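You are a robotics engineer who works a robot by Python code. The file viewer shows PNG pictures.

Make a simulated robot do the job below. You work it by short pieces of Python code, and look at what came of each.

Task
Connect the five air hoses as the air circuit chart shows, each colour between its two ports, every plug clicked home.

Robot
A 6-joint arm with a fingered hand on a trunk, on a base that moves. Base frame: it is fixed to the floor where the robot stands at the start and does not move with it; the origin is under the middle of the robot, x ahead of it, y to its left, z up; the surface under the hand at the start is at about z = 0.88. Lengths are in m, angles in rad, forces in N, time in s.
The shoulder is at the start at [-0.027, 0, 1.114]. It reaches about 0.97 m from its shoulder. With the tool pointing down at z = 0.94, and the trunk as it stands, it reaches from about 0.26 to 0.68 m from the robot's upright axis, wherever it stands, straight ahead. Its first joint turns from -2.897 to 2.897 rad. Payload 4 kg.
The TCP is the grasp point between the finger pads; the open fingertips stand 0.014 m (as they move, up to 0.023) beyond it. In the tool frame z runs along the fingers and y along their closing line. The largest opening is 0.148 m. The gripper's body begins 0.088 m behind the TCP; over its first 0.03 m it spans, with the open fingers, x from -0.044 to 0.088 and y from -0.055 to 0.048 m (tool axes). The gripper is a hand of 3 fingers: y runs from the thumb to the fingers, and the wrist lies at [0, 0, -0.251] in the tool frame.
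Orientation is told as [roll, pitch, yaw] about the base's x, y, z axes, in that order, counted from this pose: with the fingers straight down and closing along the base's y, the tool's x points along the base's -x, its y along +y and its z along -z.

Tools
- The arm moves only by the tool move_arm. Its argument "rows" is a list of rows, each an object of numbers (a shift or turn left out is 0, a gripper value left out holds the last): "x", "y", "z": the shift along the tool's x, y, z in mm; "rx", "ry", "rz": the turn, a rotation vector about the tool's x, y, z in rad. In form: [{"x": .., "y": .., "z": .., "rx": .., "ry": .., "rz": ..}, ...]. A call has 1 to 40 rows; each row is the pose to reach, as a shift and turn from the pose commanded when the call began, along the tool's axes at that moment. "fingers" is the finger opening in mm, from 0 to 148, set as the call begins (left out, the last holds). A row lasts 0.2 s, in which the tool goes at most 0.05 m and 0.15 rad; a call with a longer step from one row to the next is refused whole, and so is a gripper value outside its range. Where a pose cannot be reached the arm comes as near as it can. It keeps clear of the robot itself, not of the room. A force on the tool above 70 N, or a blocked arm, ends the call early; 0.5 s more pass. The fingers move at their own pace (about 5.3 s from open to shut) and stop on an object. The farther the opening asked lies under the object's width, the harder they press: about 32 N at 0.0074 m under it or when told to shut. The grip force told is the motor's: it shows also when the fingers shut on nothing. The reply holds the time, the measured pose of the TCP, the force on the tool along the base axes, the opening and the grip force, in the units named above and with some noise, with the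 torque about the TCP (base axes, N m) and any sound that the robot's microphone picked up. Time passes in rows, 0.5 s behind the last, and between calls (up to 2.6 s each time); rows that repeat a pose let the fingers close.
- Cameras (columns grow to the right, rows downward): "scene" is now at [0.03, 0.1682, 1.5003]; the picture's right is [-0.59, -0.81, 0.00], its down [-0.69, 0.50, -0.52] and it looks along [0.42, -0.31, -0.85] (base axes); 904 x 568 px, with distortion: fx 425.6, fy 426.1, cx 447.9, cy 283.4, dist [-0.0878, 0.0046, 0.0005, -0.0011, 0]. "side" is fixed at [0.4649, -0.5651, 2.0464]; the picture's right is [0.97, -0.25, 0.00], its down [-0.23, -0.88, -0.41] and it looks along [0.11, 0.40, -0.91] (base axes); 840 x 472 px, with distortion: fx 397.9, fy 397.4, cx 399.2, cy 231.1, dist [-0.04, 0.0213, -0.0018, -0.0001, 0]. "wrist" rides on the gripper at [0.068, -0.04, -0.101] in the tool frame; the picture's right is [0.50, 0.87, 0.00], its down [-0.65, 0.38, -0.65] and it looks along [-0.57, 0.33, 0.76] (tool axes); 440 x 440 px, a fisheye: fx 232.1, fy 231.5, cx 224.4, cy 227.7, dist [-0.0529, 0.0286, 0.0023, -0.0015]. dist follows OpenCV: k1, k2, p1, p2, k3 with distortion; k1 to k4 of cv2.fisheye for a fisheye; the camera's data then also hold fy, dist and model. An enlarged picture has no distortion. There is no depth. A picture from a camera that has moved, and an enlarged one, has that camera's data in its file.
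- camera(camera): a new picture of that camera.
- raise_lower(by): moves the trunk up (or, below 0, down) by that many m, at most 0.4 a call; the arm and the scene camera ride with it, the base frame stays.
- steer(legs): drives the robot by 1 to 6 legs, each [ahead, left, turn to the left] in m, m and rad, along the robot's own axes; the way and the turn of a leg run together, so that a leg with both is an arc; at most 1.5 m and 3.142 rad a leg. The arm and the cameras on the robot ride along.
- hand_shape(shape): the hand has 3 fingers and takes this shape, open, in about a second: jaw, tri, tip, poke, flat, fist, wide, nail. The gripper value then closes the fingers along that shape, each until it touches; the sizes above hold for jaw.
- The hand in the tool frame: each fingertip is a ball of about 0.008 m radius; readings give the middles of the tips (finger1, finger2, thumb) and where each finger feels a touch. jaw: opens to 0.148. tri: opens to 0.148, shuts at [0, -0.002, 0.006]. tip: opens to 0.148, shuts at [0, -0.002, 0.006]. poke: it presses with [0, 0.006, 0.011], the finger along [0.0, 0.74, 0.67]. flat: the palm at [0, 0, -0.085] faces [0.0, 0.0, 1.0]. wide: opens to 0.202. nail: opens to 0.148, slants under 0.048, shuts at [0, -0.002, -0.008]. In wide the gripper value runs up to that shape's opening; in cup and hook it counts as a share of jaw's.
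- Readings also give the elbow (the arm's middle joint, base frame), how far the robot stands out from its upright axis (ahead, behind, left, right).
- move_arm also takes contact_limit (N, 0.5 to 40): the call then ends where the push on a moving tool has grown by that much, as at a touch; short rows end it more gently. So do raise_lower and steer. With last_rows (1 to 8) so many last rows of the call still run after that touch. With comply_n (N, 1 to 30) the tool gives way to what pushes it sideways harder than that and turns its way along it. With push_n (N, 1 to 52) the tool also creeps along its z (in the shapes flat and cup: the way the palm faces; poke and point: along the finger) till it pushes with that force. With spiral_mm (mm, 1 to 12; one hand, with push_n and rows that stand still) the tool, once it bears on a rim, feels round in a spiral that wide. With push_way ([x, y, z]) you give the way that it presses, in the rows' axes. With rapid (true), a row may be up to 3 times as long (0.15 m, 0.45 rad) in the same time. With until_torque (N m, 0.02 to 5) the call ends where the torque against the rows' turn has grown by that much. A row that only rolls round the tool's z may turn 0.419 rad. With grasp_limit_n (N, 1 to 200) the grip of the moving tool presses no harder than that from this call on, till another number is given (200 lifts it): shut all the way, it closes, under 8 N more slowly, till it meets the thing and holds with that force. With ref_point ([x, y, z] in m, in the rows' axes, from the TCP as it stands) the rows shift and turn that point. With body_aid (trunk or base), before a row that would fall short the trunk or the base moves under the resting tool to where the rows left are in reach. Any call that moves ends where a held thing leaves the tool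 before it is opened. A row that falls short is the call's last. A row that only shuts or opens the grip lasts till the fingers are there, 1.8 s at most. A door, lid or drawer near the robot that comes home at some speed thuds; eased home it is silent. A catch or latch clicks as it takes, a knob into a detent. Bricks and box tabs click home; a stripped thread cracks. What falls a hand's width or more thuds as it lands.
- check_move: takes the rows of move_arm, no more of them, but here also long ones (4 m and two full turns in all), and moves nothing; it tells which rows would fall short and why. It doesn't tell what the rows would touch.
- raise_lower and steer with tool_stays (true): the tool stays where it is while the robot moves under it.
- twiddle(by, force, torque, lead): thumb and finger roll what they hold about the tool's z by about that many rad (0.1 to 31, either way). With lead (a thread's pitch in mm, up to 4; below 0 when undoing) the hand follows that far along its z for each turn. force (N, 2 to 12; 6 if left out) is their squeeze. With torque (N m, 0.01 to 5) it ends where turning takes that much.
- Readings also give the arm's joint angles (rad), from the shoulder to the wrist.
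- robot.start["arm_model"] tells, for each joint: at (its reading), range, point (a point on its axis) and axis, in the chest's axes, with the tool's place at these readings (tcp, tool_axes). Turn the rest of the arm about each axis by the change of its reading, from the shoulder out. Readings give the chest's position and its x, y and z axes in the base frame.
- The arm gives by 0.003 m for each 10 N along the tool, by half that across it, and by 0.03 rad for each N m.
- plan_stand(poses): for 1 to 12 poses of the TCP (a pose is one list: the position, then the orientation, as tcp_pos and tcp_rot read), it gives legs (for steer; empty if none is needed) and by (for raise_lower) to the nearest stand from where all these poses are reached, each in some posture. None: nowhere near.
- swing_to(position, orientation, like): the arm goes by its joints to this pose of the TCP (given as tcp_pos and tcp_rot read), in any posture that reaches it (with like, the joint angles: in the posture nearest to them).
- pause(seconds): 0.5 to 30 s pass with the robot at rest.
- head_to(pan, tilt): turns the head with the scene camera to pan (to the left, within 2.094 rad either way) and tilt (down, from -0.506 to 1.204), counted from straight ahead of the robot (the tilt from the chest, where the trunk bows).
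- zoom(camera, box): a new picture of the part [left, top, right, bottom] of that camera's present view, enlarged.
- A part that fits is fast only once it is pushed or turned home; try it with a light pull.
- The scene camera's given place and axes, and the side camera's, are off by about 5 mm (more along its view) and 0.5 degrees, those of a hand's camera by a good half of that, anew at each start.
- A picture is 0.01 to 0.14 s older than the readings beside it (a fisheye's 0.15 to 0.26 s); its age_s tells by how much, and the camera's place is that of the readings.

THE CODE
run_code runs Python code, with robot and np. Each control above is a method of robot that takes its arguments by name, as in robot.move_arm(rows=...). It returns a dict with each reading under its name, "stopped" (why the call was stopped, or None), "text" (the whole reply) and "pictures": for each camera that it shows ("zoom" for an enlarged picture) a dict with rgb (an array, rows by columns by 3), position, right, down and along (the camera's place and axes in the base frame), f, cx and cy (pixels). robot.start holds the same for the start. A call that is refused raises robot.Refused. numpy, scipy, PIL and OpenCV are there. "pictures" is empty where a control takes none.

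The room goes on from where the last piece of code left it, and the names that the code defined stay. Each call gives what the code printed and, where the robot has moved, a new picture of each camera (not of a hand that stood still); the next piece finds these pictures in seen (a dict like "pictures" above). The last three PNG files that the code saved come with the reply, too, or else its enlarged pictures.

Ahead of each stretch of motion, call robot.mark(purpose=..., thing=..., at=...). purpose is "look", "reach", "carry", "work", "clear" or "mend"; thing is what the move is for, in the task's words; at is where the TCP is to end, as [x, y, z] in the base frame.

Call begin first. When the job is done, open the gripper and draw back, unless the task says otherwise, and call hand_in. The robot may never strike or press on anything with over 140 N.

Request:
begin()

```text
The code runs in /workdir/runs/start0.
t: 0.0
tcp_pos: [0.4188, -0.038, 1.1999]
tcp_rot: [0.0, 0.0, 0.0]
contact_force: [-0.4, -0.1, 0.6]
wrist_torque: [0.03, -0.01, -0.02]
width: 0.1479
gripper_force: 0.0
shape: jaw
fingertips: [[0.0707, 0.041, 0.0061], [-0.0716, 0.0406, 0.0061], [0.0003, -0.0827, 0.0064]]
joint angles: [0.098, 0.031, 0.0, 1.583, 0.014, 1.384, -1.67]
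elbow: [0.0766, -0.005, 1.4768]
trunk travel left (down, up): [-0.265, 0.052]
robot x, y, heading: [-0.0011, 0.003, -0.0]
stands out: [0.502, 0.285, 0.351, 0.26]
chest position: [-0.0561, -0.0003, 1.1194]
chest axes: [[0.9898, 0.0, -0.1422], [0.0, 1.0, 0.0], [0.1422, 0.0, 0.9898]]
head pan, tilt: [-0.634, 1.021]
at 0 s; pictures: scene, wrist, side
```

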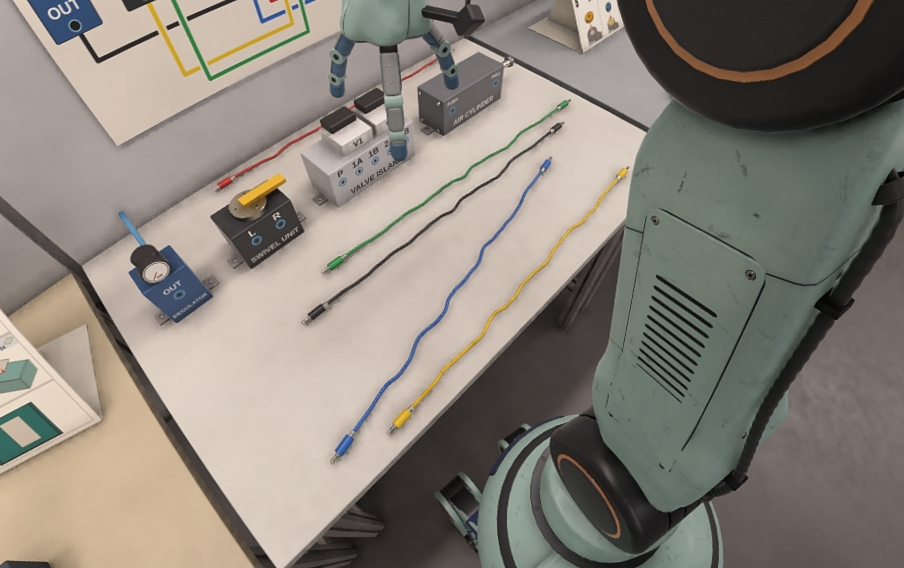

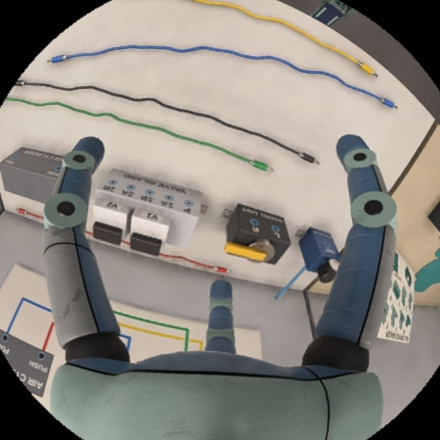

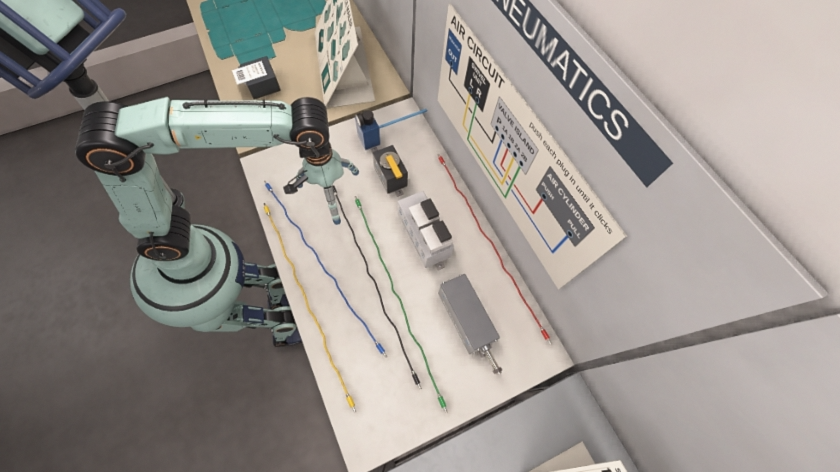

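```python
from PIL import Image
import cv2, json
print(robot.start.keys())
print(robot.start['arm_model'])
for k,v in robot.start['pictures'].items():
    print(k,{a:b for a,b in v.items() if a!='rgb'})
z1=robot.zoom(camera='side',box=[425,0,645,300])
print({a:b for a,b in z1['pictures']['zoom'].items() if a!='rgb'}, z1['pictures']['zoom']['rgb'].shape)
z2=robot.zoom(camera='scene',box=[280,40,530,220])
z3=robot.zoom(camera='scene',box=[100,160,360,340])
```

```text
dict_keys(['stopped', 'text', 't', 'tcp_pos', 'tcp_rot', 'contact_force', 'wrist_torque', 'width', 'gripper_force', 'shape', 'fingertips', 'joint angles', 'elbow', 'trunk travel left (down, up)', 'robot x, y, heading', 'stands out', 'chest position', 'chest axes', 'head pan, tilt', 'pictures', 'arm_model'])
{'at': [0.09861, 0.03107, 0.0, 1.58354, 0.01431, 1.38457, -1.67098], 'range': [[-2.86234, 2.86234], [-1.46608, 2.05949], [0.0, 0.0], [0.03491, 2.56563], [-2.86234, 2.86234], [-2.00713, 2.00713], [-3.00197, 3.00197]], 'point': [[0.03, 0.0, -0.1675], [0.03, 0.0, 0.0], [0.0335, -0.0003, 0.1123], [0.0794, -0.0049, 0.373], [0.191, -0.0159, 0.4062], [0.4246, -0.039, 0.3959], [0.4346, -0.039, 0.3266]], 'axis': [[0.0, 0.0, -1.0], [0.0984, 0.9951, 0.0], [0.0, 0.0, 0.0], [0.0984, 0.9951, 0.0], [0.9942, -0.0983, -0.0438], [0.099, 0.995, 0.0143], [0.1427, 0.0, -0.9898]], 'slides': [False, False, False, False, False, False, False], 'tcp': [0.4604, -0.039, 0.1478], 'tool_axes': [[-0.9898, 0.0, -0.1427], [0.0, 1.0, 0.0], [0.1427, 0.0, -0.9898]]}
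scene {'position': array([0.03  , 0.1682, 1.5003]), 'right': array([-0.5914, -0.8064,  0.    ]), 'down': array([-0.6876,  0.5043, -0.5224]), 'along': array([ 0.4213, -0.3089, -0.8527]), 'f': 425.6, 'cx': 447.9, 'cy': 283.4, 'fy': 426.1, 'dist': array([-0.0878,  0.0046,  0.0005, -0.0011,  0.    ]), 'model': 'radial', 'age_s': 0.12}
wrist {'position': array([ 0.3507, -0.0787,  1.3021]), 'right': array([-0.5011,  0.8654,  0.0019]), 'down': array([0.6549, 0.3778, 0.6545]), 'along': array([ 0.5656,  0.3291, -0.7561]), 'f': 232.1, 'cx': 224.4, 'cy': 227.7, 'fy': 231.5, 'dist': array([-0.0529,  0.0286,  0.0023, -0.0015]), 'model': 'fisheye', 'age_s': 0.232}
side {'position': array([ 0.4649, -0.5651,  2.0464]), 'right': array([ 0.967 , -0.2548,  0.    ]), 'down': array([-0.2319, -0.8803, -0.414 ]), 'along': array([ 0.1055,  0.4003, -0.9103]), 'f': 397.9, 'cx': 399.2, 'cy': 231.1, 'fy': 397.4, 'dist': array([-0.04  ,  0.0213, -0.0018, -0.0001,  0.    ]), 'model': 'radial', 'age_s': 0.112}
{'position': array([ 0.4649, -0.5651,  2.0464]), 'right': array([ 0.967 , -0.2548,  0.    ]), 'down': array([-0.2319, -0.8803, -0.414 ]), 'along': array([ 0.1055,  0.4003, -0.9103]), 'f': 619.3, 'cx': 205.4, 'cy': 365.1, 'age_s': 0.112} (475, 840, 3)
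at 0 s; pictures: 002_zoom.png, 003_zoom.png, 004_zoom.png
```

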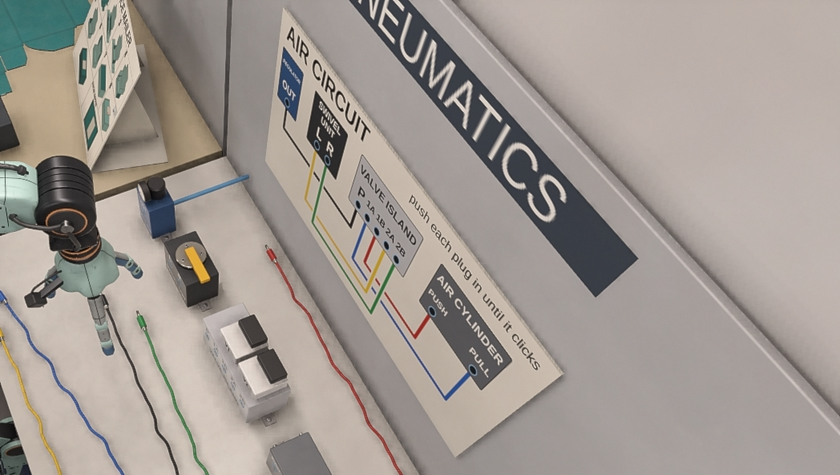

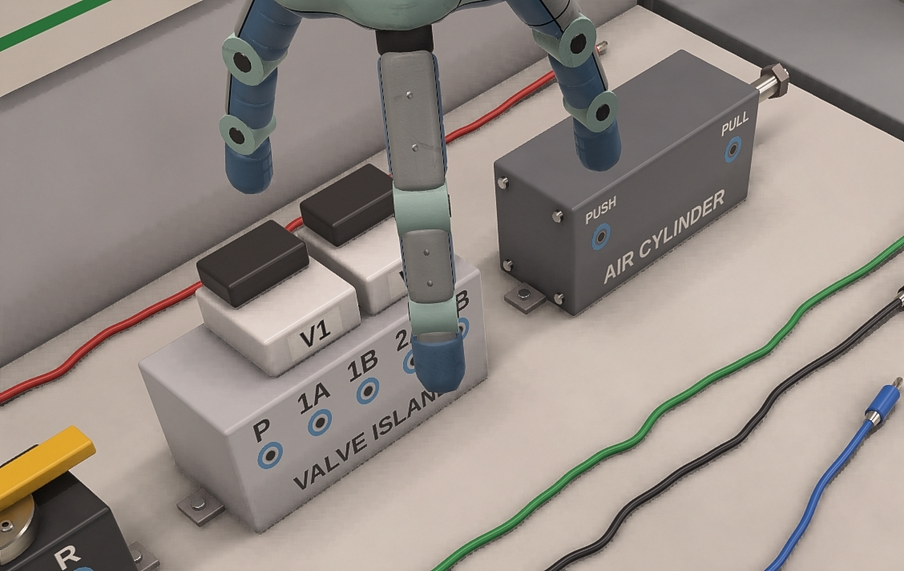

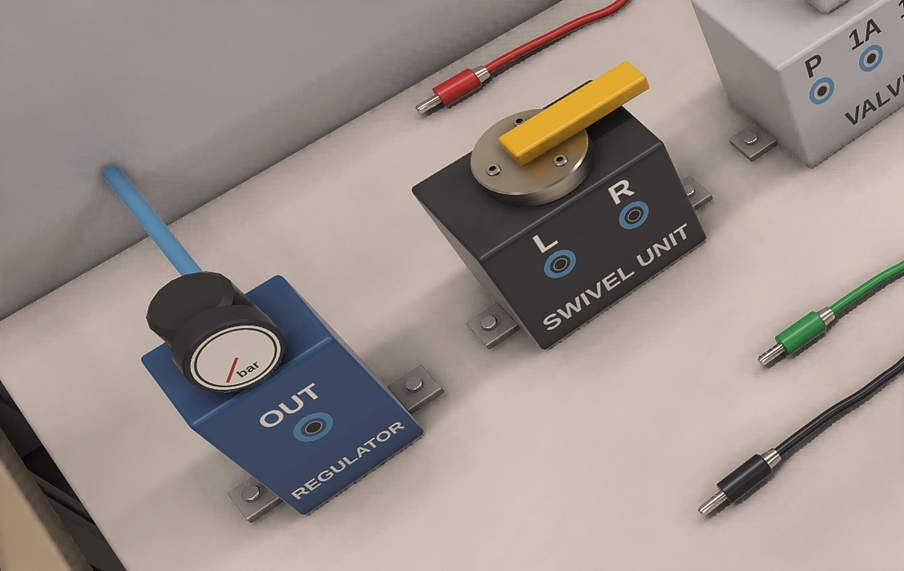

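```python
from scipy.spatial.transform import Rotation as Rot
from scipy.optimize import least_squares
np.set_printoptions(precision=4,suppress=True,linewidth=160)
def Z(cam,box):
    return robot.zoom(camera=cam,box=[int(round(b)) for b in box])['pictures']['zoom']
def save(p,name,scale=1):
    a=p['rgb'] if isinstance(p,dict) else p
    im=Image.fromarray(np.asarray(a).astype(np.uint8))
    if scale!=1: im=im.resize((int(im.width*scale),int(im.height*scale)),Image.LANCZOS)
    im.save(name)
def Kof(p): return np.array([[p['f'],0,p['cx']],[0,p.get('fy',p['f']),p['cy']],[0,0,1.]])
def Rof(p): return np.array([p['right'],p['down'],p['along']]).T
def ray(p,uv):
    uv=np.array(uv,float).reshape(1,1,2)
    m=p.get('model')
    if m=='fisheye': n=cv2.fisheye.undistortPoints(uv,Kof(p),np.array(p['dist'],float)).ravel()
    elif m=='radial': n=cv2.undistortPointsIter(uv,Kof(p),np.array(p['dist'],float),None,None,(3,50,1e-9)).ravel()
    else: n=np.array([(uv.ravel()[0]-p['cx'])/p['f'],(uv.ravel()[1]-p['cy'])/p.get('fy',p['f'])])
    d=Rof(p)@np.array([n[0],n[1],1.]); return np.array(p['position'],float),d/np.linalg.norm(d)
def proj(p,X):
    X=np.atleast_2d(np.array(X,float)); c=(X-p['position'])@Rof(p)
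    m=p.get('model')
    if m=='fisheye': uv=cv2.fisheye.projectPoints(c.reshape(-1,1,3),np.zeros(3),np.zeros(3),Kof(p),np.array(p['dist'],float))[0].reshape(-1,2)
    elif m=='radial': uv=cv2.projectPoints(c.reshape(-1,1,3),np.zeros(3),np.zeros(3),Kof(p),np.array(p['dist'],float))[0].reshape(-1,2)
    else: uv=np.c_[p['f']*c[:,0]/c[:,2]+p['cx'],p.get('fy',p['f'])*c[:,1]/c[:,2]+p['cy']]
    return uv if len(uv)>1 else uv[0]
def onz(p,uv,z):
    o,d=ray(p,uv); return o+d*(z-o[2])/d[2]
def tri(*obs):
    A=np.zeros((3,3));b=np.zeros(3);rs=[]
    for p,uv in obs:
        o,d=ray(p,uv);M=np.eye(3)-np.outer(d,d);A+=M;b+=M@o;rs.append((o,M))
    X=np.linalg.solve(A,b);return X,[float(np.linalg.norm(M@(X-o))) for o,M in rs]
S0=robot.start['pictures']
c1=Z('side',[440,95,600,185]); save(c1,'c1.png')
c2=Z('side',[420,30,580,120]); save(c2,'c2.png')
c3=Z('side',[460,165,630,260]); save(c3,'c3.png')
```

```text
at 0 s; pictures: c1.png, c2.png, c3.png
```

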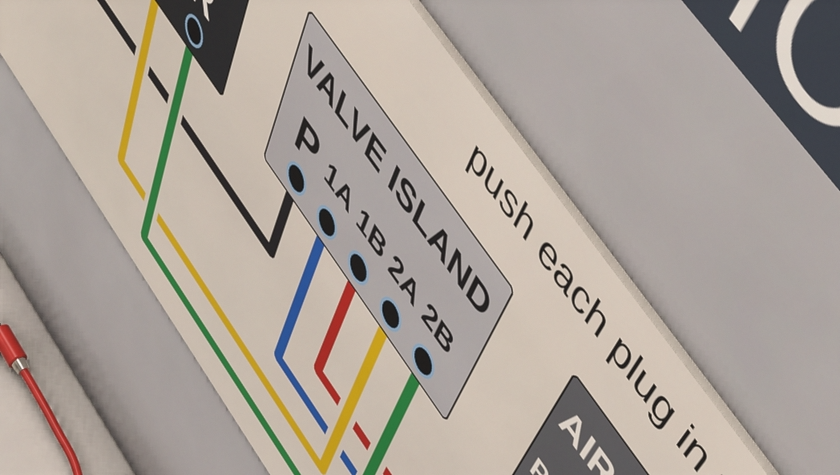

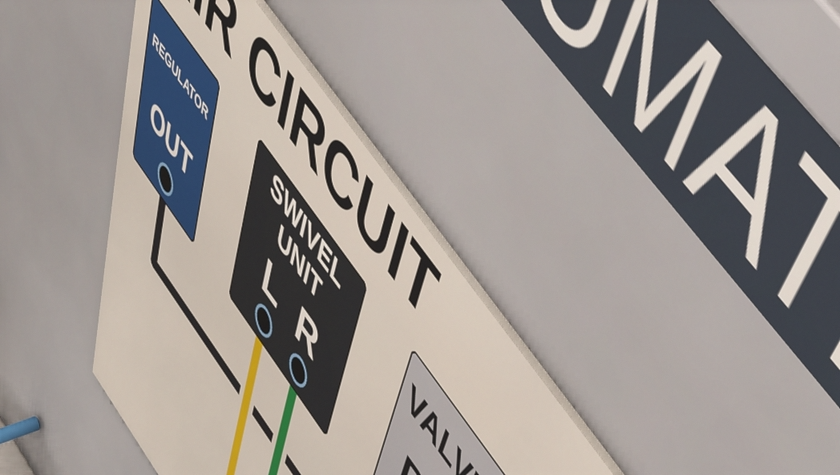

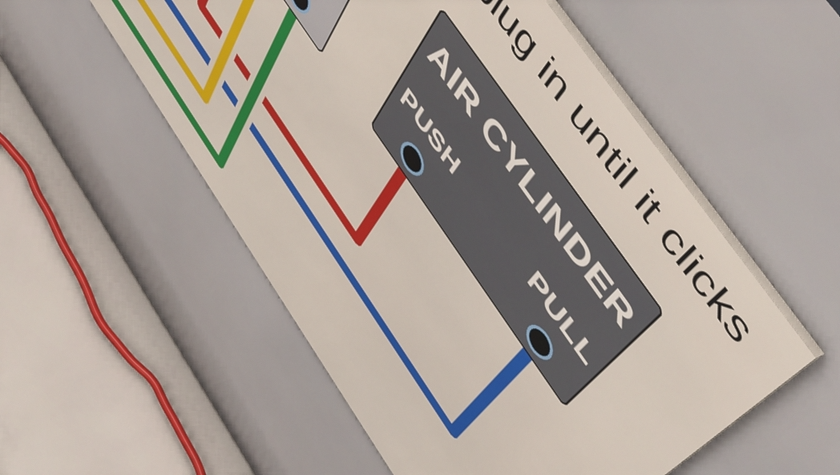

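```python
sc,sd,wr=S0['scene'],S0['side'],S0['wrist']
pl={'yL':((401,420),(267,210)),'yR':((623,173),(351,403)),'bL':((344,447),(269,187)),'bR':((546,165),(381,349)),
    'kL':((317,313),None),'kR':((556,128),(416,380)),'gL':((336,264),(358,202)),'gR':((563,104),(442,402)),'rL':((226,183),(442,161)),'rR':(None,(545,334))}
for k,(a,b) in pl.items():
    if a and b: print(k,tri((sc,a),(sd,b)), onz(sc,a,.887),onz(sd,b,.887))
    elif a: print(k,onz(sc,a,.887))
    else: print(k,onz(sd,b,.887))
def ortho(p,z,x0=0.1,x1=0.95,y0=-0.65,y1=0.55,s=0.001):
    xs=np.arange(x1,x0,-s);ys=np.arange(y1,y0,-s)
    X,Y=np.meshgrid(xs,ys,indexing='ij')
    uv=proj(p,np.c_[X.ravel(),Y.ravel(),np.full(X.size,z)]).reshape(X.shape+(2,)).astype(np.float32)
    im=cv2.remap(np.asarray(p['rgb']).astype(np.uint8),uv[...,0],uv[...,1],cv2.INTER_CUBIC)
    return im
def grid(im,x0=0.1,x1=0.95,y0=-0.65,y1=0.55,s=0.001,st=0.1):
    im=im.copy()
    for x in np.arange(np.ceil(x0/st)*st,x1,st):
        r=int((x1-x)/s);cv2.line(im,(0,r),(im.shape[1],r),(0,200,200),1);cv2.putText(im,'%.2f'%x,(2,r-2),0,0.45,(255,0,0),1)
    for y in np.arange(np.ceil(y0/st)*st,y1,st):
        c=int((y1-y)/s);cv2.line(im,(c,0),(c,im.shape[0]),(0,200,200),1);cv2.putText(im,'%.2f'%y,(c+2,12),0,0.45,(255,0,0),1)
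    return im
zs=Z('side',[150,90,640,472])
save(grid(ortho(zs,.885)),'o1.png');save(grid(ortho(sc,.885)),'o2.png')
```

```text
yL (array([0.1935, 0.135 , 0.8751]), [0.0019640812825575844, 0.0019640812825574973]) [0.1888 0.1346 0.887 ] [0.1977 0.1293 0.887 ]
yR (array([ 0.3414, -0.5154,  0.8756]), [0.0014149869077132596, 0.0014149869077132908]) [ 0.3345 -0.5037  0.887 ] [ 0.3438 -0.5153  0.887 ]
bL (array([0.21  , 0.2225, 0.8733]), [0.00284044431792836, 0.0028404443179282065]) [0.2038 0.2195 0.887 ] [0.2148 0.2155 0.887 ]
bR (array([ 0.454 , -0.3969,  0.8753]), [0.00207574859657544, 0.002075748596575424]) [ 0.4443 -0.3873  0.887 ] [ 0.4558 -0.3974  0.887 ]
kL [0.4138 0.1519 0.887 ]
kR (array([ 0.5292, -0.5027,  0.8736]), [0.0008258430040628368, 0.0008258430040630393]) [ 0.5178 -0.4887  0.887 ] [ 0.5291 -0.5029  0.887 ]
gL (array([0.4912, 0.0821, 0.8791]), [0.004958182194248721, 0.0049581821942487865]) [0.4808 0.0803 0.887 ] [0.4943 0.082  0.887 ]
gR (array([ 0.5814, -0.5762,  0.8773]), [0.001415750686232321, 0.0014157506862322036]) [ 0.5716 -0.5652  0.887 ] [ 0.5816 -0.5753  0.887 ]
rL (array([0.8138, 0.1713, 0.8747]), [0.0028098274573819786, 0.002809827457382067]) [0.7952 0.1693 0.887 ] [0.8119 0.1664 0.887 ]
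rR [ 0.9227 -0.4786  0.887 ]
at 0 s; pictures: o1.png, o2.png
```

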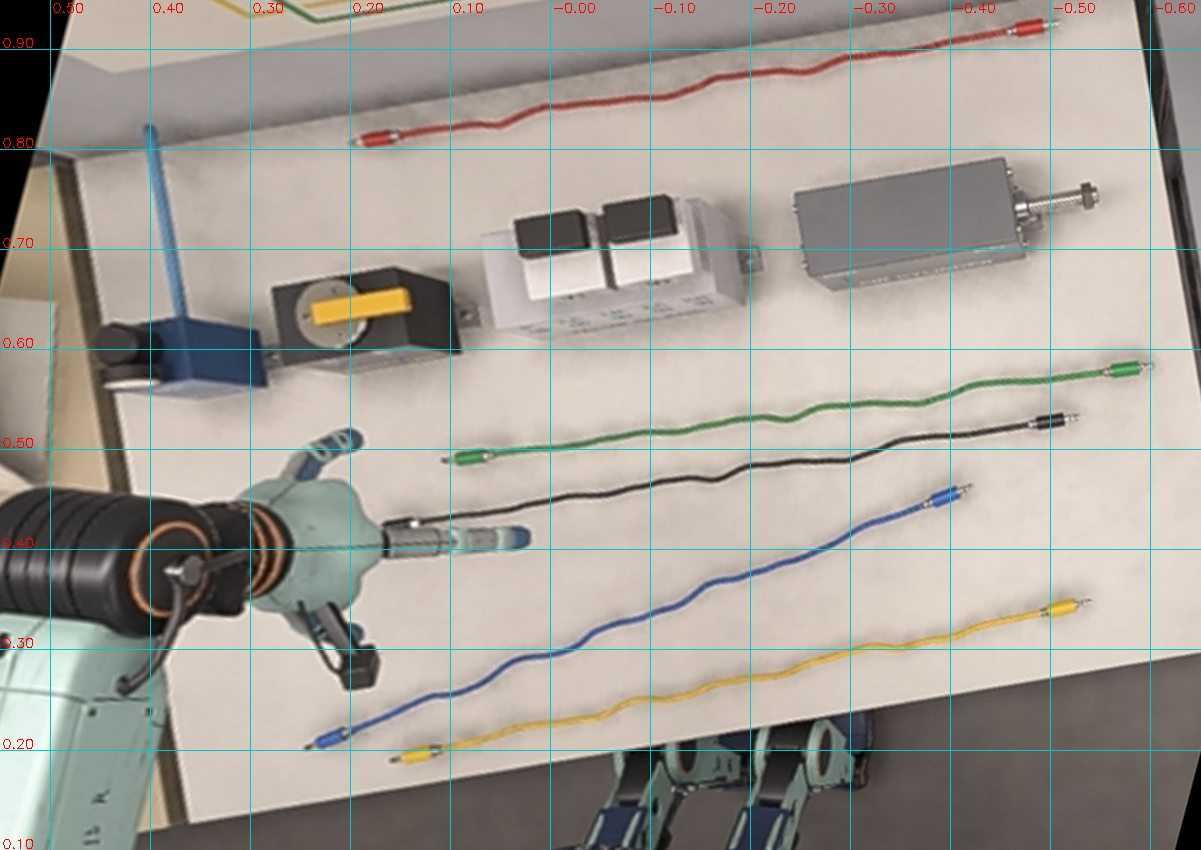

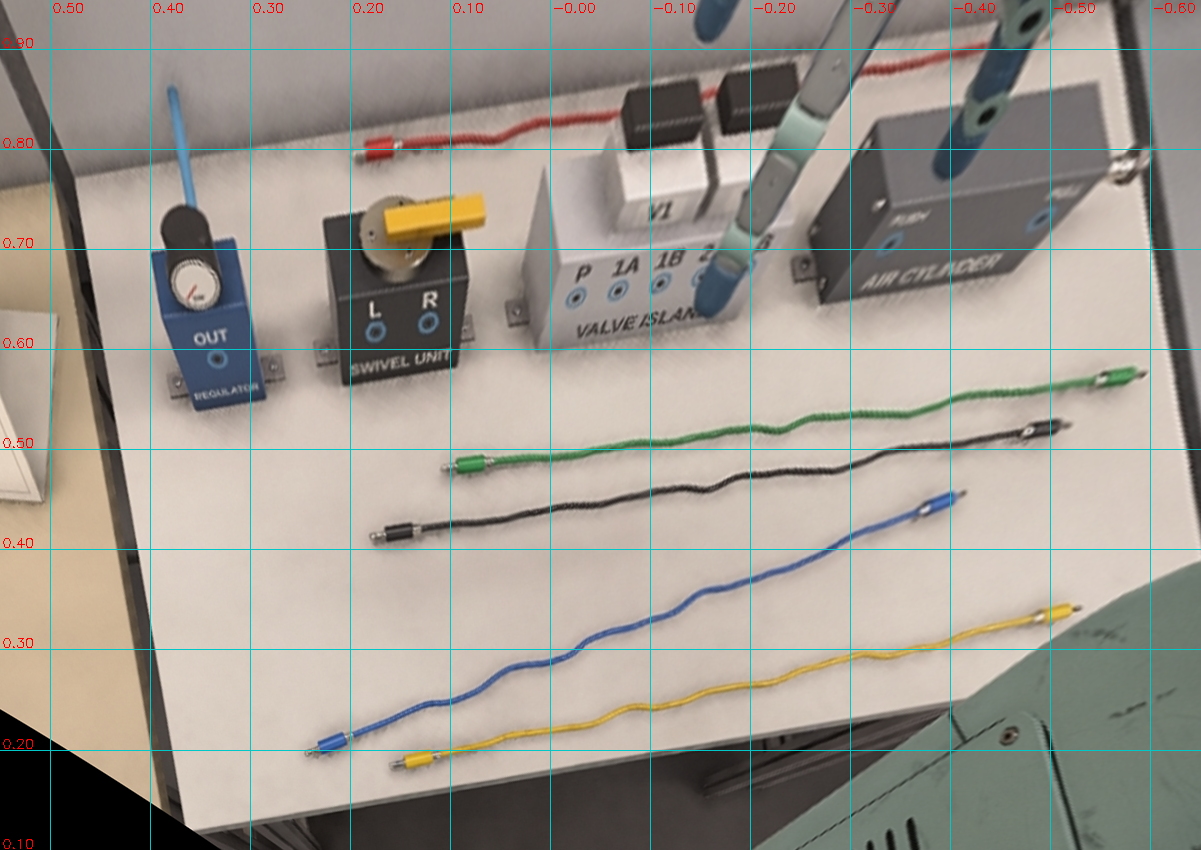

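```python
def Zat(cam,X,half=None,p=None):
    p=p or robot.camera(camera=cam)['pictures'][cam]
    u,v=proj(p,X); H,W=p['rgb'].shape[:2]
    hw=half or W/12.; hh=hw*H/W
    u=min(max(u,hw),W-hw); v=min(max(v,hh),H-hh)
    return Z(cam,[u-hw,v-hh,u+hw,v+hh])
a=Zat('scene',[0.21,0.18,0.875]); print({k:v for k,v in a.items() if k!='rgb'},a['rgb'].shape); save(a,'a.png')
b=Zat('wrist',[0.62,-0.08,0.92],half=55); print({k:v for k,v in b.items() if k!='rgb'},b['rgb'].shape); save(b,'b.png',2)
c=Zat('scene',[0.62,-0.08,0.92]); save(c,'c.png')
```

```text
{'position': array([0.03  , 0.1682, 1.5003]), 'right': array([-0.5914, -0.8064,  0.    ]), 'down': array([-0.6876,  0.5043, -0.5224]), 'along': array([ 0.4213, -0.3089, -0.8527]), 'f': 2424.3, 'cx': 923.0, 'cy': -558.0, 'age_s': 0.12} (571, 904, 3)
{'position': array([ 0.3507, -0.0787,  1.3021]), 'right': array([-0.5011,  0.8654,  0.0019]), 'down': array([0.6549, 0.3778, 0.6545]), 'along': array([ 0.5656,  0.3291, -0.7561]), 'f': 752.0, 'cx': 483.6, 'cy': 370.2, 'age_s': 0.232} (440, 440, 3)
at 0 s; pictures: a.png, b.png, c.png
```

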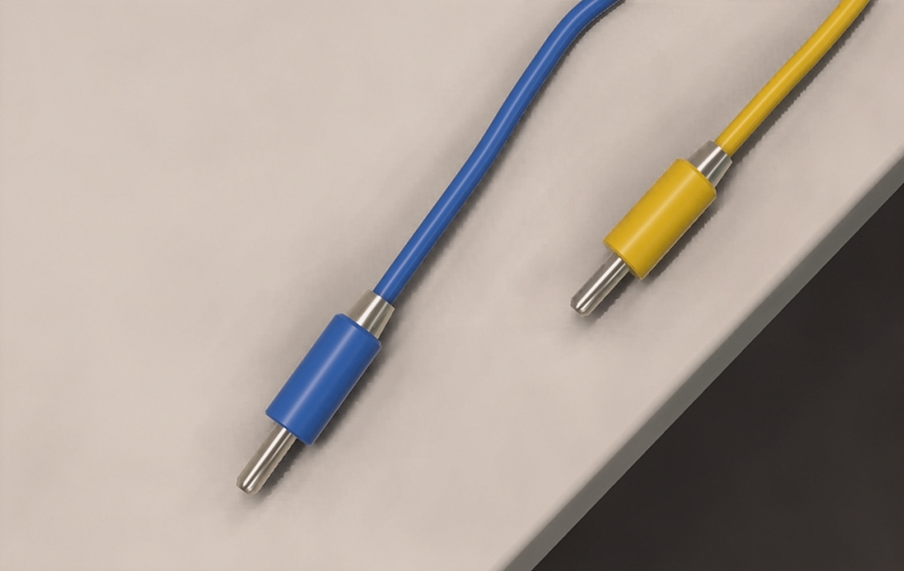

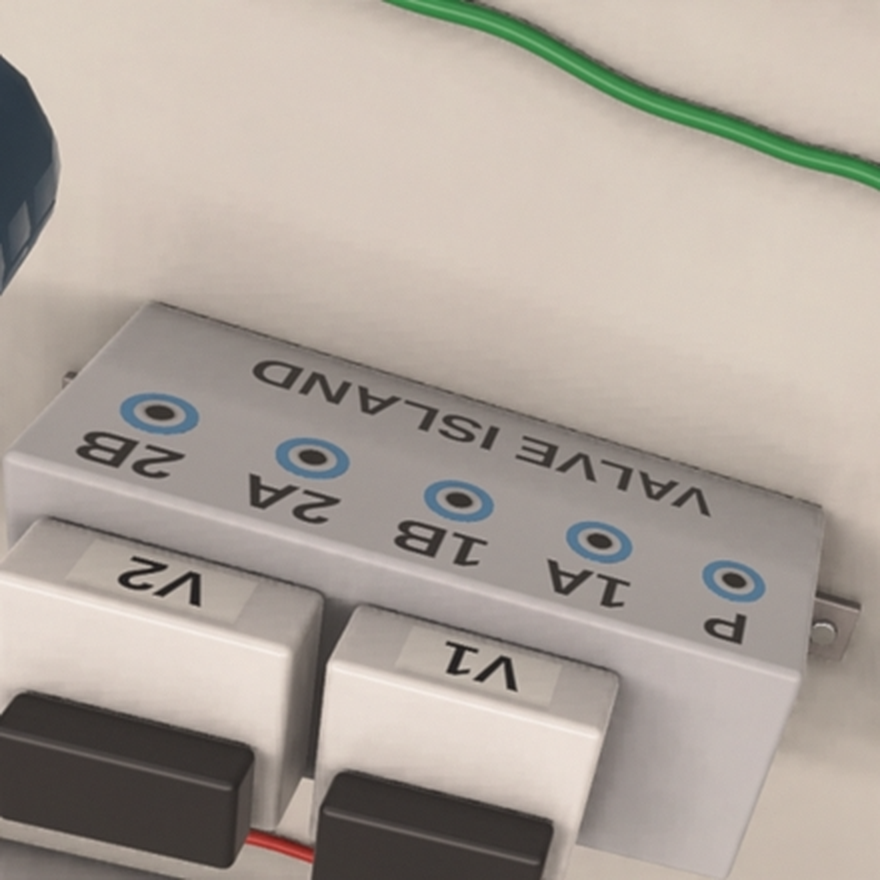

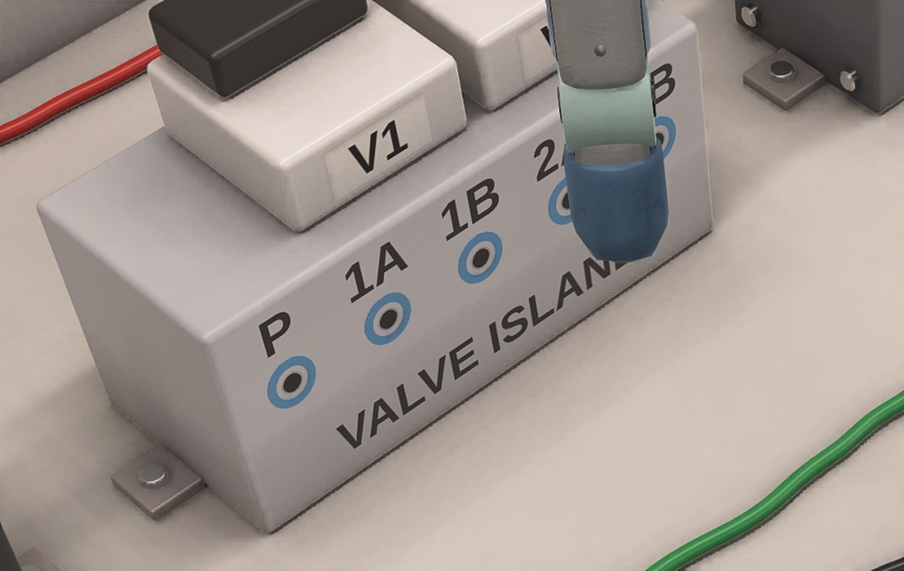

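```python
# plug dims from picture a (blue)
for nm,uv in dict(tip=(244,490),front=(288,431),rear=(360,327),cone=(382,298),s1=(300,363),s2=(347,394),p1=(253,452),p2=(276,468),h1=(405,246),h2=(422,258)).items():
    globals()['q_'+nm]=onz(a,uv,.877)
n=np.linalg.norm
print('pin',n(q_tip-q_front),'body',n(q_front-q_rear),'cone',n(q_rear-q_cone),'dia',n(q_s1-q_s2),'pin d',n(q_p1-q_p2),'hose',n(q_h1-q_h2))
def rings(p,amin=60):
    im=np.asarray(p['rgb']).astype(np.uint8); hsv=cv2.cvtColor(im,cv2.COLOR_RGB2HSV).astype(int)
    m=((hsv[...,0]>=95)&(hsv[...,0]<=107)&(hsv[...,1]>60)&(hsv[...,2]>95)).astype(np.uint8)
    cs,h=cv2.findContours(m,cv2.RETR_CCOMP,cv2.CHAIN_APPROX_NONE); out=[]
    for i,c in enumerate(cs):
        if h[0][i][3]==-1 and h[0][i][2]!=-1 and cv2.contourArea(c)>amin and len(c)>15:
            e=cv2.fitEllipse(c); ar=np.pi*e[1][0]*e[1][1]/4
            if abs(cv2.contourArea(c)/ar-1)<0.06: out.append((np.round(e[0],2),np.round(e[1],1)))
    return out
ZS={}
ZS['sc_valve']=c; ZS['wr_valve']=b
ZS['sc_sw']=Zat('scene',[0.59,0.15,0.93]); ZS['sc_reg']=Zat('scene',[0.56,0.32,0.93]); ZS['sc_cyl']=Zat('scene',[0.68,-0.37,0.93])
ZS['wr_sw']=Zat('wrist',[0.59,0.15,0.93],half=42); ZS['wr_reg']=Zat('wrist',[0.56,0.32,0.93],half=37); ZS['wr_cyl']=Zat('wrist',[0.68,-0.37,0.93],half=45)
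for k,v in ZS.items(): print(k,rings(v))
save(np.hstack([ZS[k]['rgb'] for k in ['wr_sw','wr_reg','wr_cyl']]),'a.png')
ZS['sd_valve']=Zat('side',[0.66,-0.08,0.93]);ZS['sd_sw']=Zat('side',[0.6,0.24,0.93],half=85);ZS['sd_cyl']=Zat('side',[0.72,-0.39,0.93],half=100)
save(np.vstack([ZS[k]['rgb'] for k in ['sd_valve','sd_sw']]),'b.png')
save(np.vstack([ZS[k]['rgb'] for k in ['sc_sw','sc_reg']]),'c.png')
```

```text
pin 0.015796938241306735 body 0.028053157846302405 cone 0.008294327682456403 dia 0.014310309920561797 pin d 0.00700710329275153 hose 0.005430336283998725
sc_valve [(array([291.21, 381.67]), array([39.3, 57.2])), (array([387.27, 318.26]), array([37.8, 56.2])), (array([479.8 , 257.09]), array([36. , 55.5]))]
wr_valve [(array([366.51, 290.35]), array([17.3, 30.6])), (array([299.11, 270.59]), array([17.8, 31.9])), (array([228.87, 250.23]), array([18. , 33.5])), (array([155.59, 228.79]), array([18.1, 35.8])), (array([ 79.29, 206.52]), array([18.5, 37.8]))]
sc_sw [(array([408.93, 363.62]), array([46.2, 65.7])), (array([550.75, 269.86]), array([44.7, 62.5]))]
sc_reg [(array([479.49, 312.45]), array([47.3, 75.3]))]
sc_cyl [(array([347.89, 393.72]), array([27.9, 52.3])), (array([595.24, 230.05]), array([23.6, 51.6]))]
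wr_sw [(array([284.78, 223.61]), array([24.1, 44.9])), (array([177.86, 192.4 ]), array([25.5, 45.4]))]
wr_reg [(array([222.92, 203.7 ]), array([19.3, 41.9]))]
wr_cyl []
at 0 s; pictures: a.png, b.png, c.png
```

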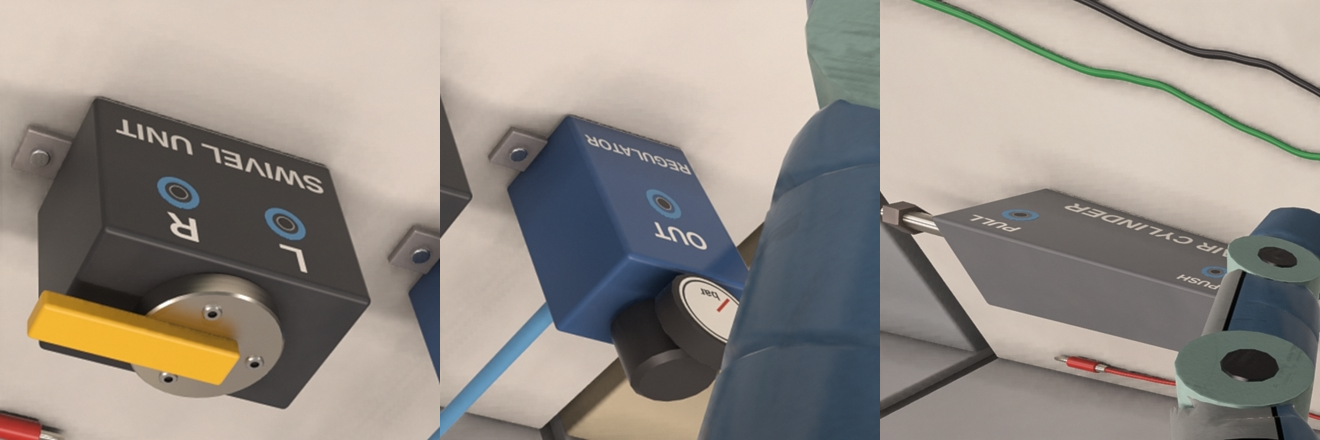

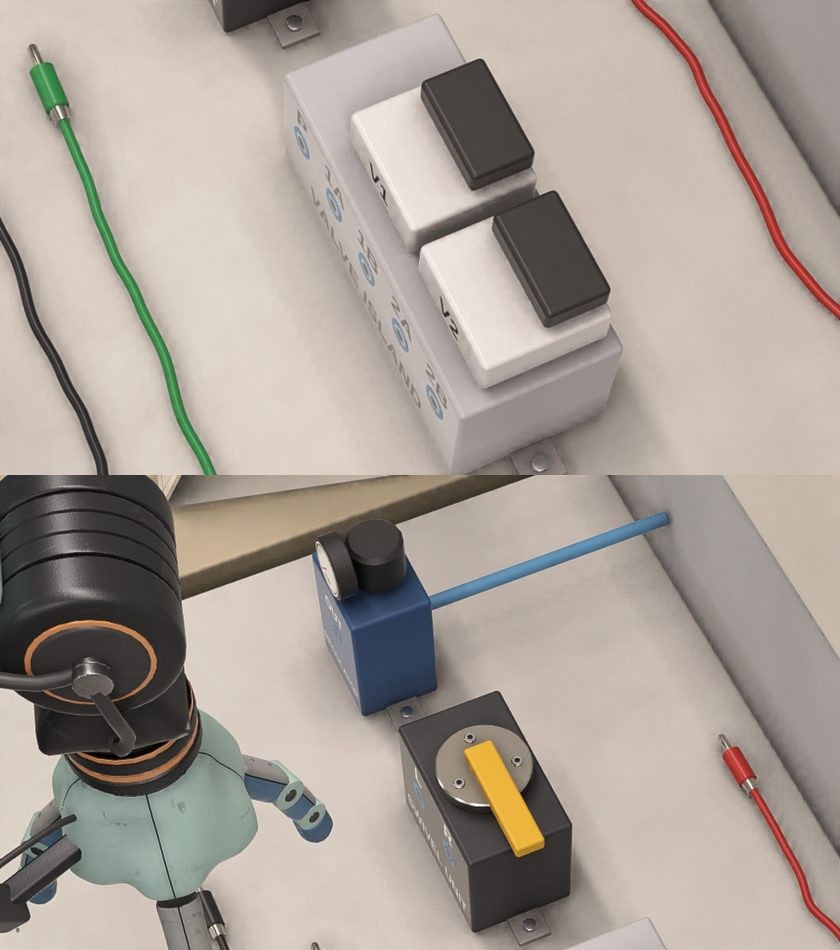

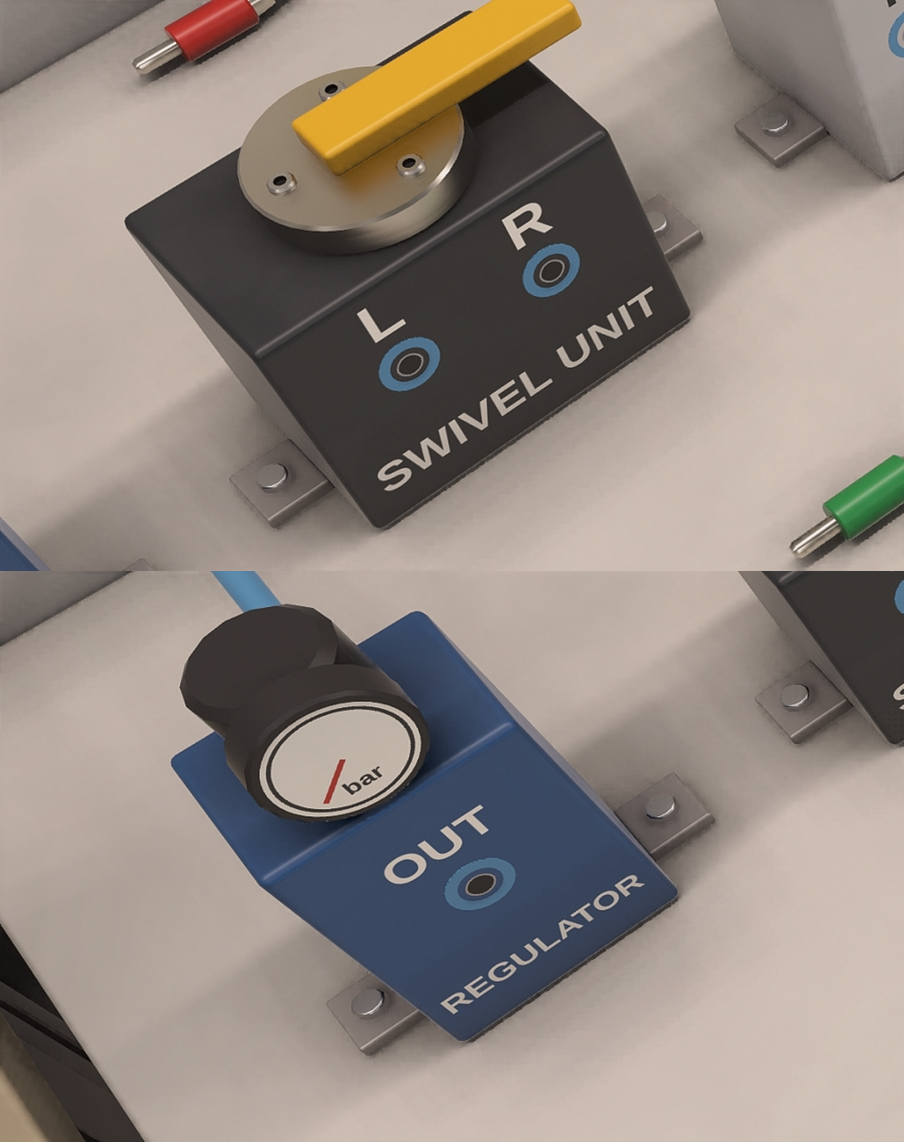

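```python
def cmask(p,col):
    im=np.asarray(p['rgb']).astype(np.uint8); hsv=cv2.cvtColor(im,cv2.COLOR_RGB2HSV).astype(int); h,s,v=hsv[...,0],hsv[...,1],hsv[...,2]
    if col=='g': m=(h>45)&(h<85)&(s>70)
    if col=='y': m=(h>16)&(h<35)&(s>120)&(v>90)
    if col=='b': m=(h>100)&(h<125)&(s>90)&(v>70)
    if col=='r': m=((h<7)|(h>170))&(s>105)
    if col=='k': m=(v<92)
    return m.astype(np.uint8)
def body_blob(p,X,col):
    m=cmask(p,col); d=np.dot(np.array(X)-p['position'],p['along']); pxmm=p['f']/d/1000
    m=cv2.morphologyEx(m,cv2.MORPH_CLOSE,np.ones((3,3),np.uint8))
    if col=='k': 
        kk=int(3*pxmm)|1; m=cv2.morphologyEx(m,cv2.MORPH_CLOSE,cv2.getStructuringElement(cv2.MORPH_ELLIPSE,(kk,kk)))
    k=int(10*pxmm)|1
    m=cv2.morphologyEx(m,cv2.MORPH_OPEN,cv2.getStructuringElement(cv2.MORPH_ELLIPSE,(k,k)))
    nn,lab,st,ce=cv2.connectedComponentsWithStats(m)
    if nn<2: return None
    u=proj(p,X); i=1+np.argmin(np.linalg.norm(ce[1:]-u,axis=1))
    if np.linalg.norm(ce[i]-u)>25*pxmm: return None
    return ce[i]
PL={'yL':[0.1935,0.135,.875],'yR':[0.3414,-0.5154,.875],'bL':[0.21,0.2225,.875],'bR':[0.454,-0.3969,.875],'kL':[0.422,0.152,.875],'kR':[0.5292,-0.5027,.875],'gL':[0.4912,0.0821,.875],'gR':[0.5814,-0.5762,.875],'rL':[0.8138,0.1713,.875],'rR':[0.926,-0.478,.875]}
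OBS=[] # (name,cam,pic,uv,sigma_px)
tiles=[]
for k,X in PL.items():
    row=[]
    for cam in ['scene','side','wrist']:
        p=Zat(cam,X,half=None if cam!='wrist' else 37,p=S0[cam]); ZS[cam+k]=p
        ce=body_blob(p,X,k[0]); u=proj(p,X) if ce is None else ce
        t=cv2.getRectSubPix(np.asarray(p['rgb']).astype(np.uint8),(150,150),tuple(float(x) for x in u))
        if ce is not None: cv2.circle(t,(75,75),2,(255,0,255),-1); OBS.append((k,cam,p,ce,1.0 if k[0]!='k' else 3.))
        cv2.putText(t,k+cam,(2,12),0,.45,(0,0,0)); row.append(t)
    tiles.append(np.vstack(row))
save(np.hstack(tiles),'a.png')
save(ZS['sd_cyl'],'b.png'); save(ZS['sc_cyl'],'c.png')
```

```text
at 0 s; pictures: a.png, b.png, c.png
```

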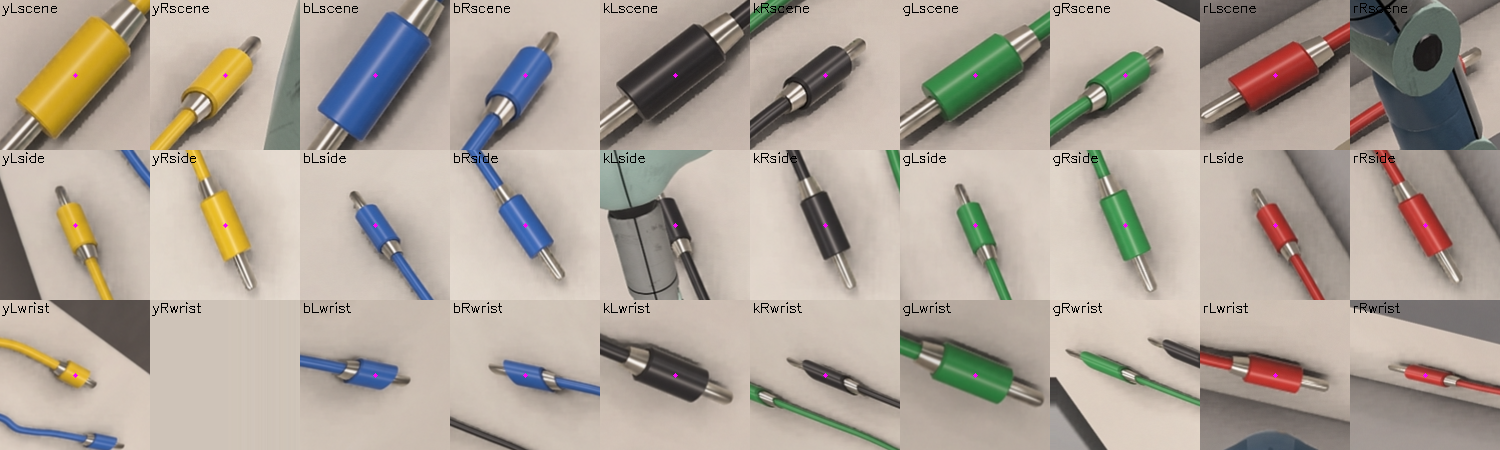

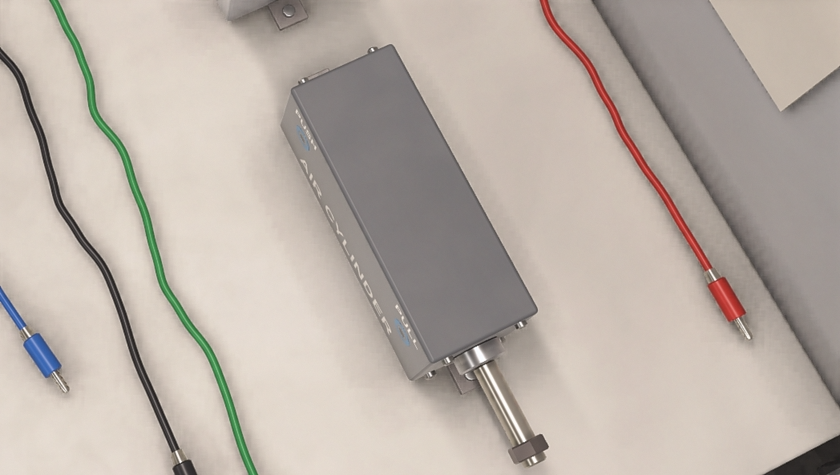

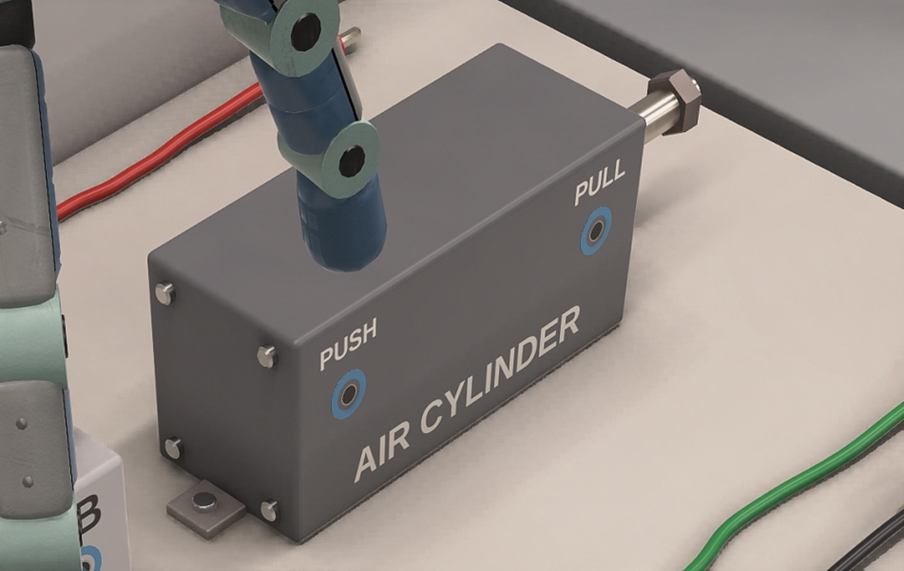

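```python
OBS=[o for o in OBS if not (o[0]=='kL' and o[1]=='side')]
OBS=[(o[0],o[1],o[2],o[3],o[4]*1.5) for o in OBS]
def add(key,cam,d,s=1.):
    for k,uv in d.items(): OBS.append((k,cam,ZS[key],np.array(uv,float),s))
add('sc_valve','scene',{'P':(291.21,381.67),'1A':(387.27,318.26),'1B':(479.8,257.09)},.6)
add('wr_valve','wrist',{'P':(366.51,290.35),'1A':(299.11,270.59),'1B':(228.87,250.23),'2A':(155.59,228.79),'2B':(79.29,206.52)},.5)
add('sc_sw','scene',{'L':(408.93,363.62),'R':(550.75,269.86)},.6); add('sc_reg','scene',{'OUT':(479.49,312.45)},.6)
add('sc_cyl','scene',{'PUSH':(347.89,393.72),'PULL':(595.24,230.05)},.6)
add('wr_sw','wrist',{'L':(284.78,223.61),'R':(177.86,192.4)},.5); add('wr_reg','wrist',{'OUT':(222.92,203.7)},.5)
add('wr_cyl','wrist',{'PULL':(139.5,214),'PUSH':(334.5,271)},1.2)
add('sd_valve','side',{'P':(302,143),'1A':(334,205),'1B':(366.5,269),'2A':(400,334.5),'2B':(434.5,402)},1.)
add('sd_cyl','side',{'PUSH':(303.5,139),'PULL':(402.5,334)},1.5)
add('sd_sw','side',{'s1':(469,262),'s2':(459,308),'s3':(517,286),'L':(420,320),'R':(450,378),'t1':(407,237),'t3':(530,448)},1.5)
add('sc_sw','scene',{'s1':(280,180),'s2':(409,163),'s3':(331,89),'t4':(774,120)},1.5)
add('wr_sw','wrist',{'s1':(255,364),'s2':(212,314),'s3':(167,379),'t3':(40,157)},1.5)
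add('sd_valve','side',{'t3':(294,22)},1.5); add('sc_reg','scene',{'t1':(659,233)},1.5); add('wr_reg','wrist',{'t1':(78,155)},1.5); add('wr_valve','wrist',{'t4':(412.5,317)},1.5)
CAL={c:np.zeros(6) for c in ['scene','side','wrist']}
def fix(p,cam,e=None):
    e=CAL[cam] if e is None else e
    R=Rof(p); U,_,Vt=np.linalg.svd(R); R=U@Vt
    q=dict(p); q['position']=np.array(p['position'])+R@e[:3]; R2=R@Rot.from_rotvec(e[3:]).as_matrix()
    q['right'],q['down'],q['along']=R2.T; return q
PORTS=['OUT','L','R','P','1A','1B','2A','2B','PUSH','PULL']
def bundle(OBS,extra=None,verbose=True):
    names=sorted({o[0] for o in OBS}); names=[k for k in names if sum(o[0]==k for o in OBS)>1]
    ob=[o for o in OBS if o[0] in names]
    X0=np.array([tri(*[(fix(o[2],o[1]),o[3]) for o in ob if o[0]==k])[0] for k in names])
    cams=['scene','side','wrist']; sg={'scene':[.003,.003,.006,.005,.005,.005],'side':[.003,.003,.006,.005,.005,.005],'wrist':[.002,.002,.003,.003,.003,.003]}
    def res(x):
        E=dict(zip(cams,x[:18].reshape(3,6))); X=dict(zip(names,x[18:].reshape(-1,3))); r=[]; cache={}
        for k,c,p,uv,s in ob:
            if id(p) not in cache: cache[id(p)]=fix(p,c,E[c])
            r+=list((proj(cache[id(p)],X[k])-uv)/s)
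        for c in cams: r+=list(E[c]/sg[c])
        zz=np.array([X[k][2] for k in PL if k in X]); r+=list((zz-zz.mean())/.0004)
        zz=np.array([X[k][2] for k in ['P','1A','1B','2A','2B']]); r+=list((zz-zz.mean())/.0001)
        if extra: r+=list(extra(X,E))
        return np.array(r)
    s=least_squares(res,np.r_[np.concatenate([CAL[c] for c in cams]),X0.ravel()],loss='soft_l1',x_scale=1e-3)
    r=res(s.x)
    if verbose:
        print('rms',np.sqrt(np.mean(r[:2*len(ob)]**2)))
        for i,o in enumerate(ob):
            if n(r[2*i:2*i+2])>2: print('  out',o[0],o[1],r[2*i:2*i+2]*o[4])
    return dict(zip(cams,s.x[:18].reshape(3,6))),dict(zip(names,s.x[18:].reshape(-1,3)))
CAL,XX=bundle(OBS)
print(CAL)
for k in PORTS+list(PL): print(k,XX[k])
P=np.array([XX[k] for k in PORTS]); 
for A_,B_ in [('OUT','PULL'),('P','2B'),('L','R'),('PUSH','PULL')]:
    d=XX[A_]-XX[B_]; print(A_,B_,np.degrees(np.arctan2(-d[0],d[1])),n(d))
```

```text
rms 0.4455246536065695
{'scene': array([-0.0002, -0.0004, -0.0064,  0.004 ,  0.0001, -0.0009]), 'side': array([-0.0024, -0.002 , -0.0012, -0.0007, -0.0036, -0.002 ]), 'wrist': array([-0.0014, -0.0005,  0.0022, -0.0021, -0.0023, -0.0006])}
OUT [0.5493 0.3216 0.9359]
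L [0.5748 0.1748 0.9356]
R [0.5835 0.1258 0.9355]
P [ 0.6076 -0.0116  0.9352]
1A [ 0.6144 -0.0509  0.9352]
1B [ 0.6212 -0.0902  0.9352]
2A [ 0.628  -0.1295  0.9352]
2B [ 0.6348 -0.1687  0.9352]
PUSH [ 0.6591 -0.3047  0.9345]
PULL [ 0.6838 -0.4466  0.9344]
yL [0.19   0.1319 0.891 ]
yR [ 0.338  -0.5099  0.891 ]
bL [0.2056 0.2183 0.8911]
bR [ 0.4487 -0.3936  0.8911]
kL [0.4163 0.1514 0.891 ]
kR [ 0.5231 -0.4982  0.891 ]
gL [0.4856 0.0797 0.891 ]
gR [ 0.5756 -0.5731  0.891 ]
rL [0.8013 0.1716 0.891 ]
rR [ 0.9156 -0.4768  0.891 ]
OUT PULL 9.929935513913232 0.7799367697471261
P 2B 9.824317284024492 0.15947634954722575
L R 10.002033733575681 0.04978307770337782
PUSH PULL 9.881865895795208 0.14399895760310474
at 0 s; pictures: none, as the robot has not moved
```

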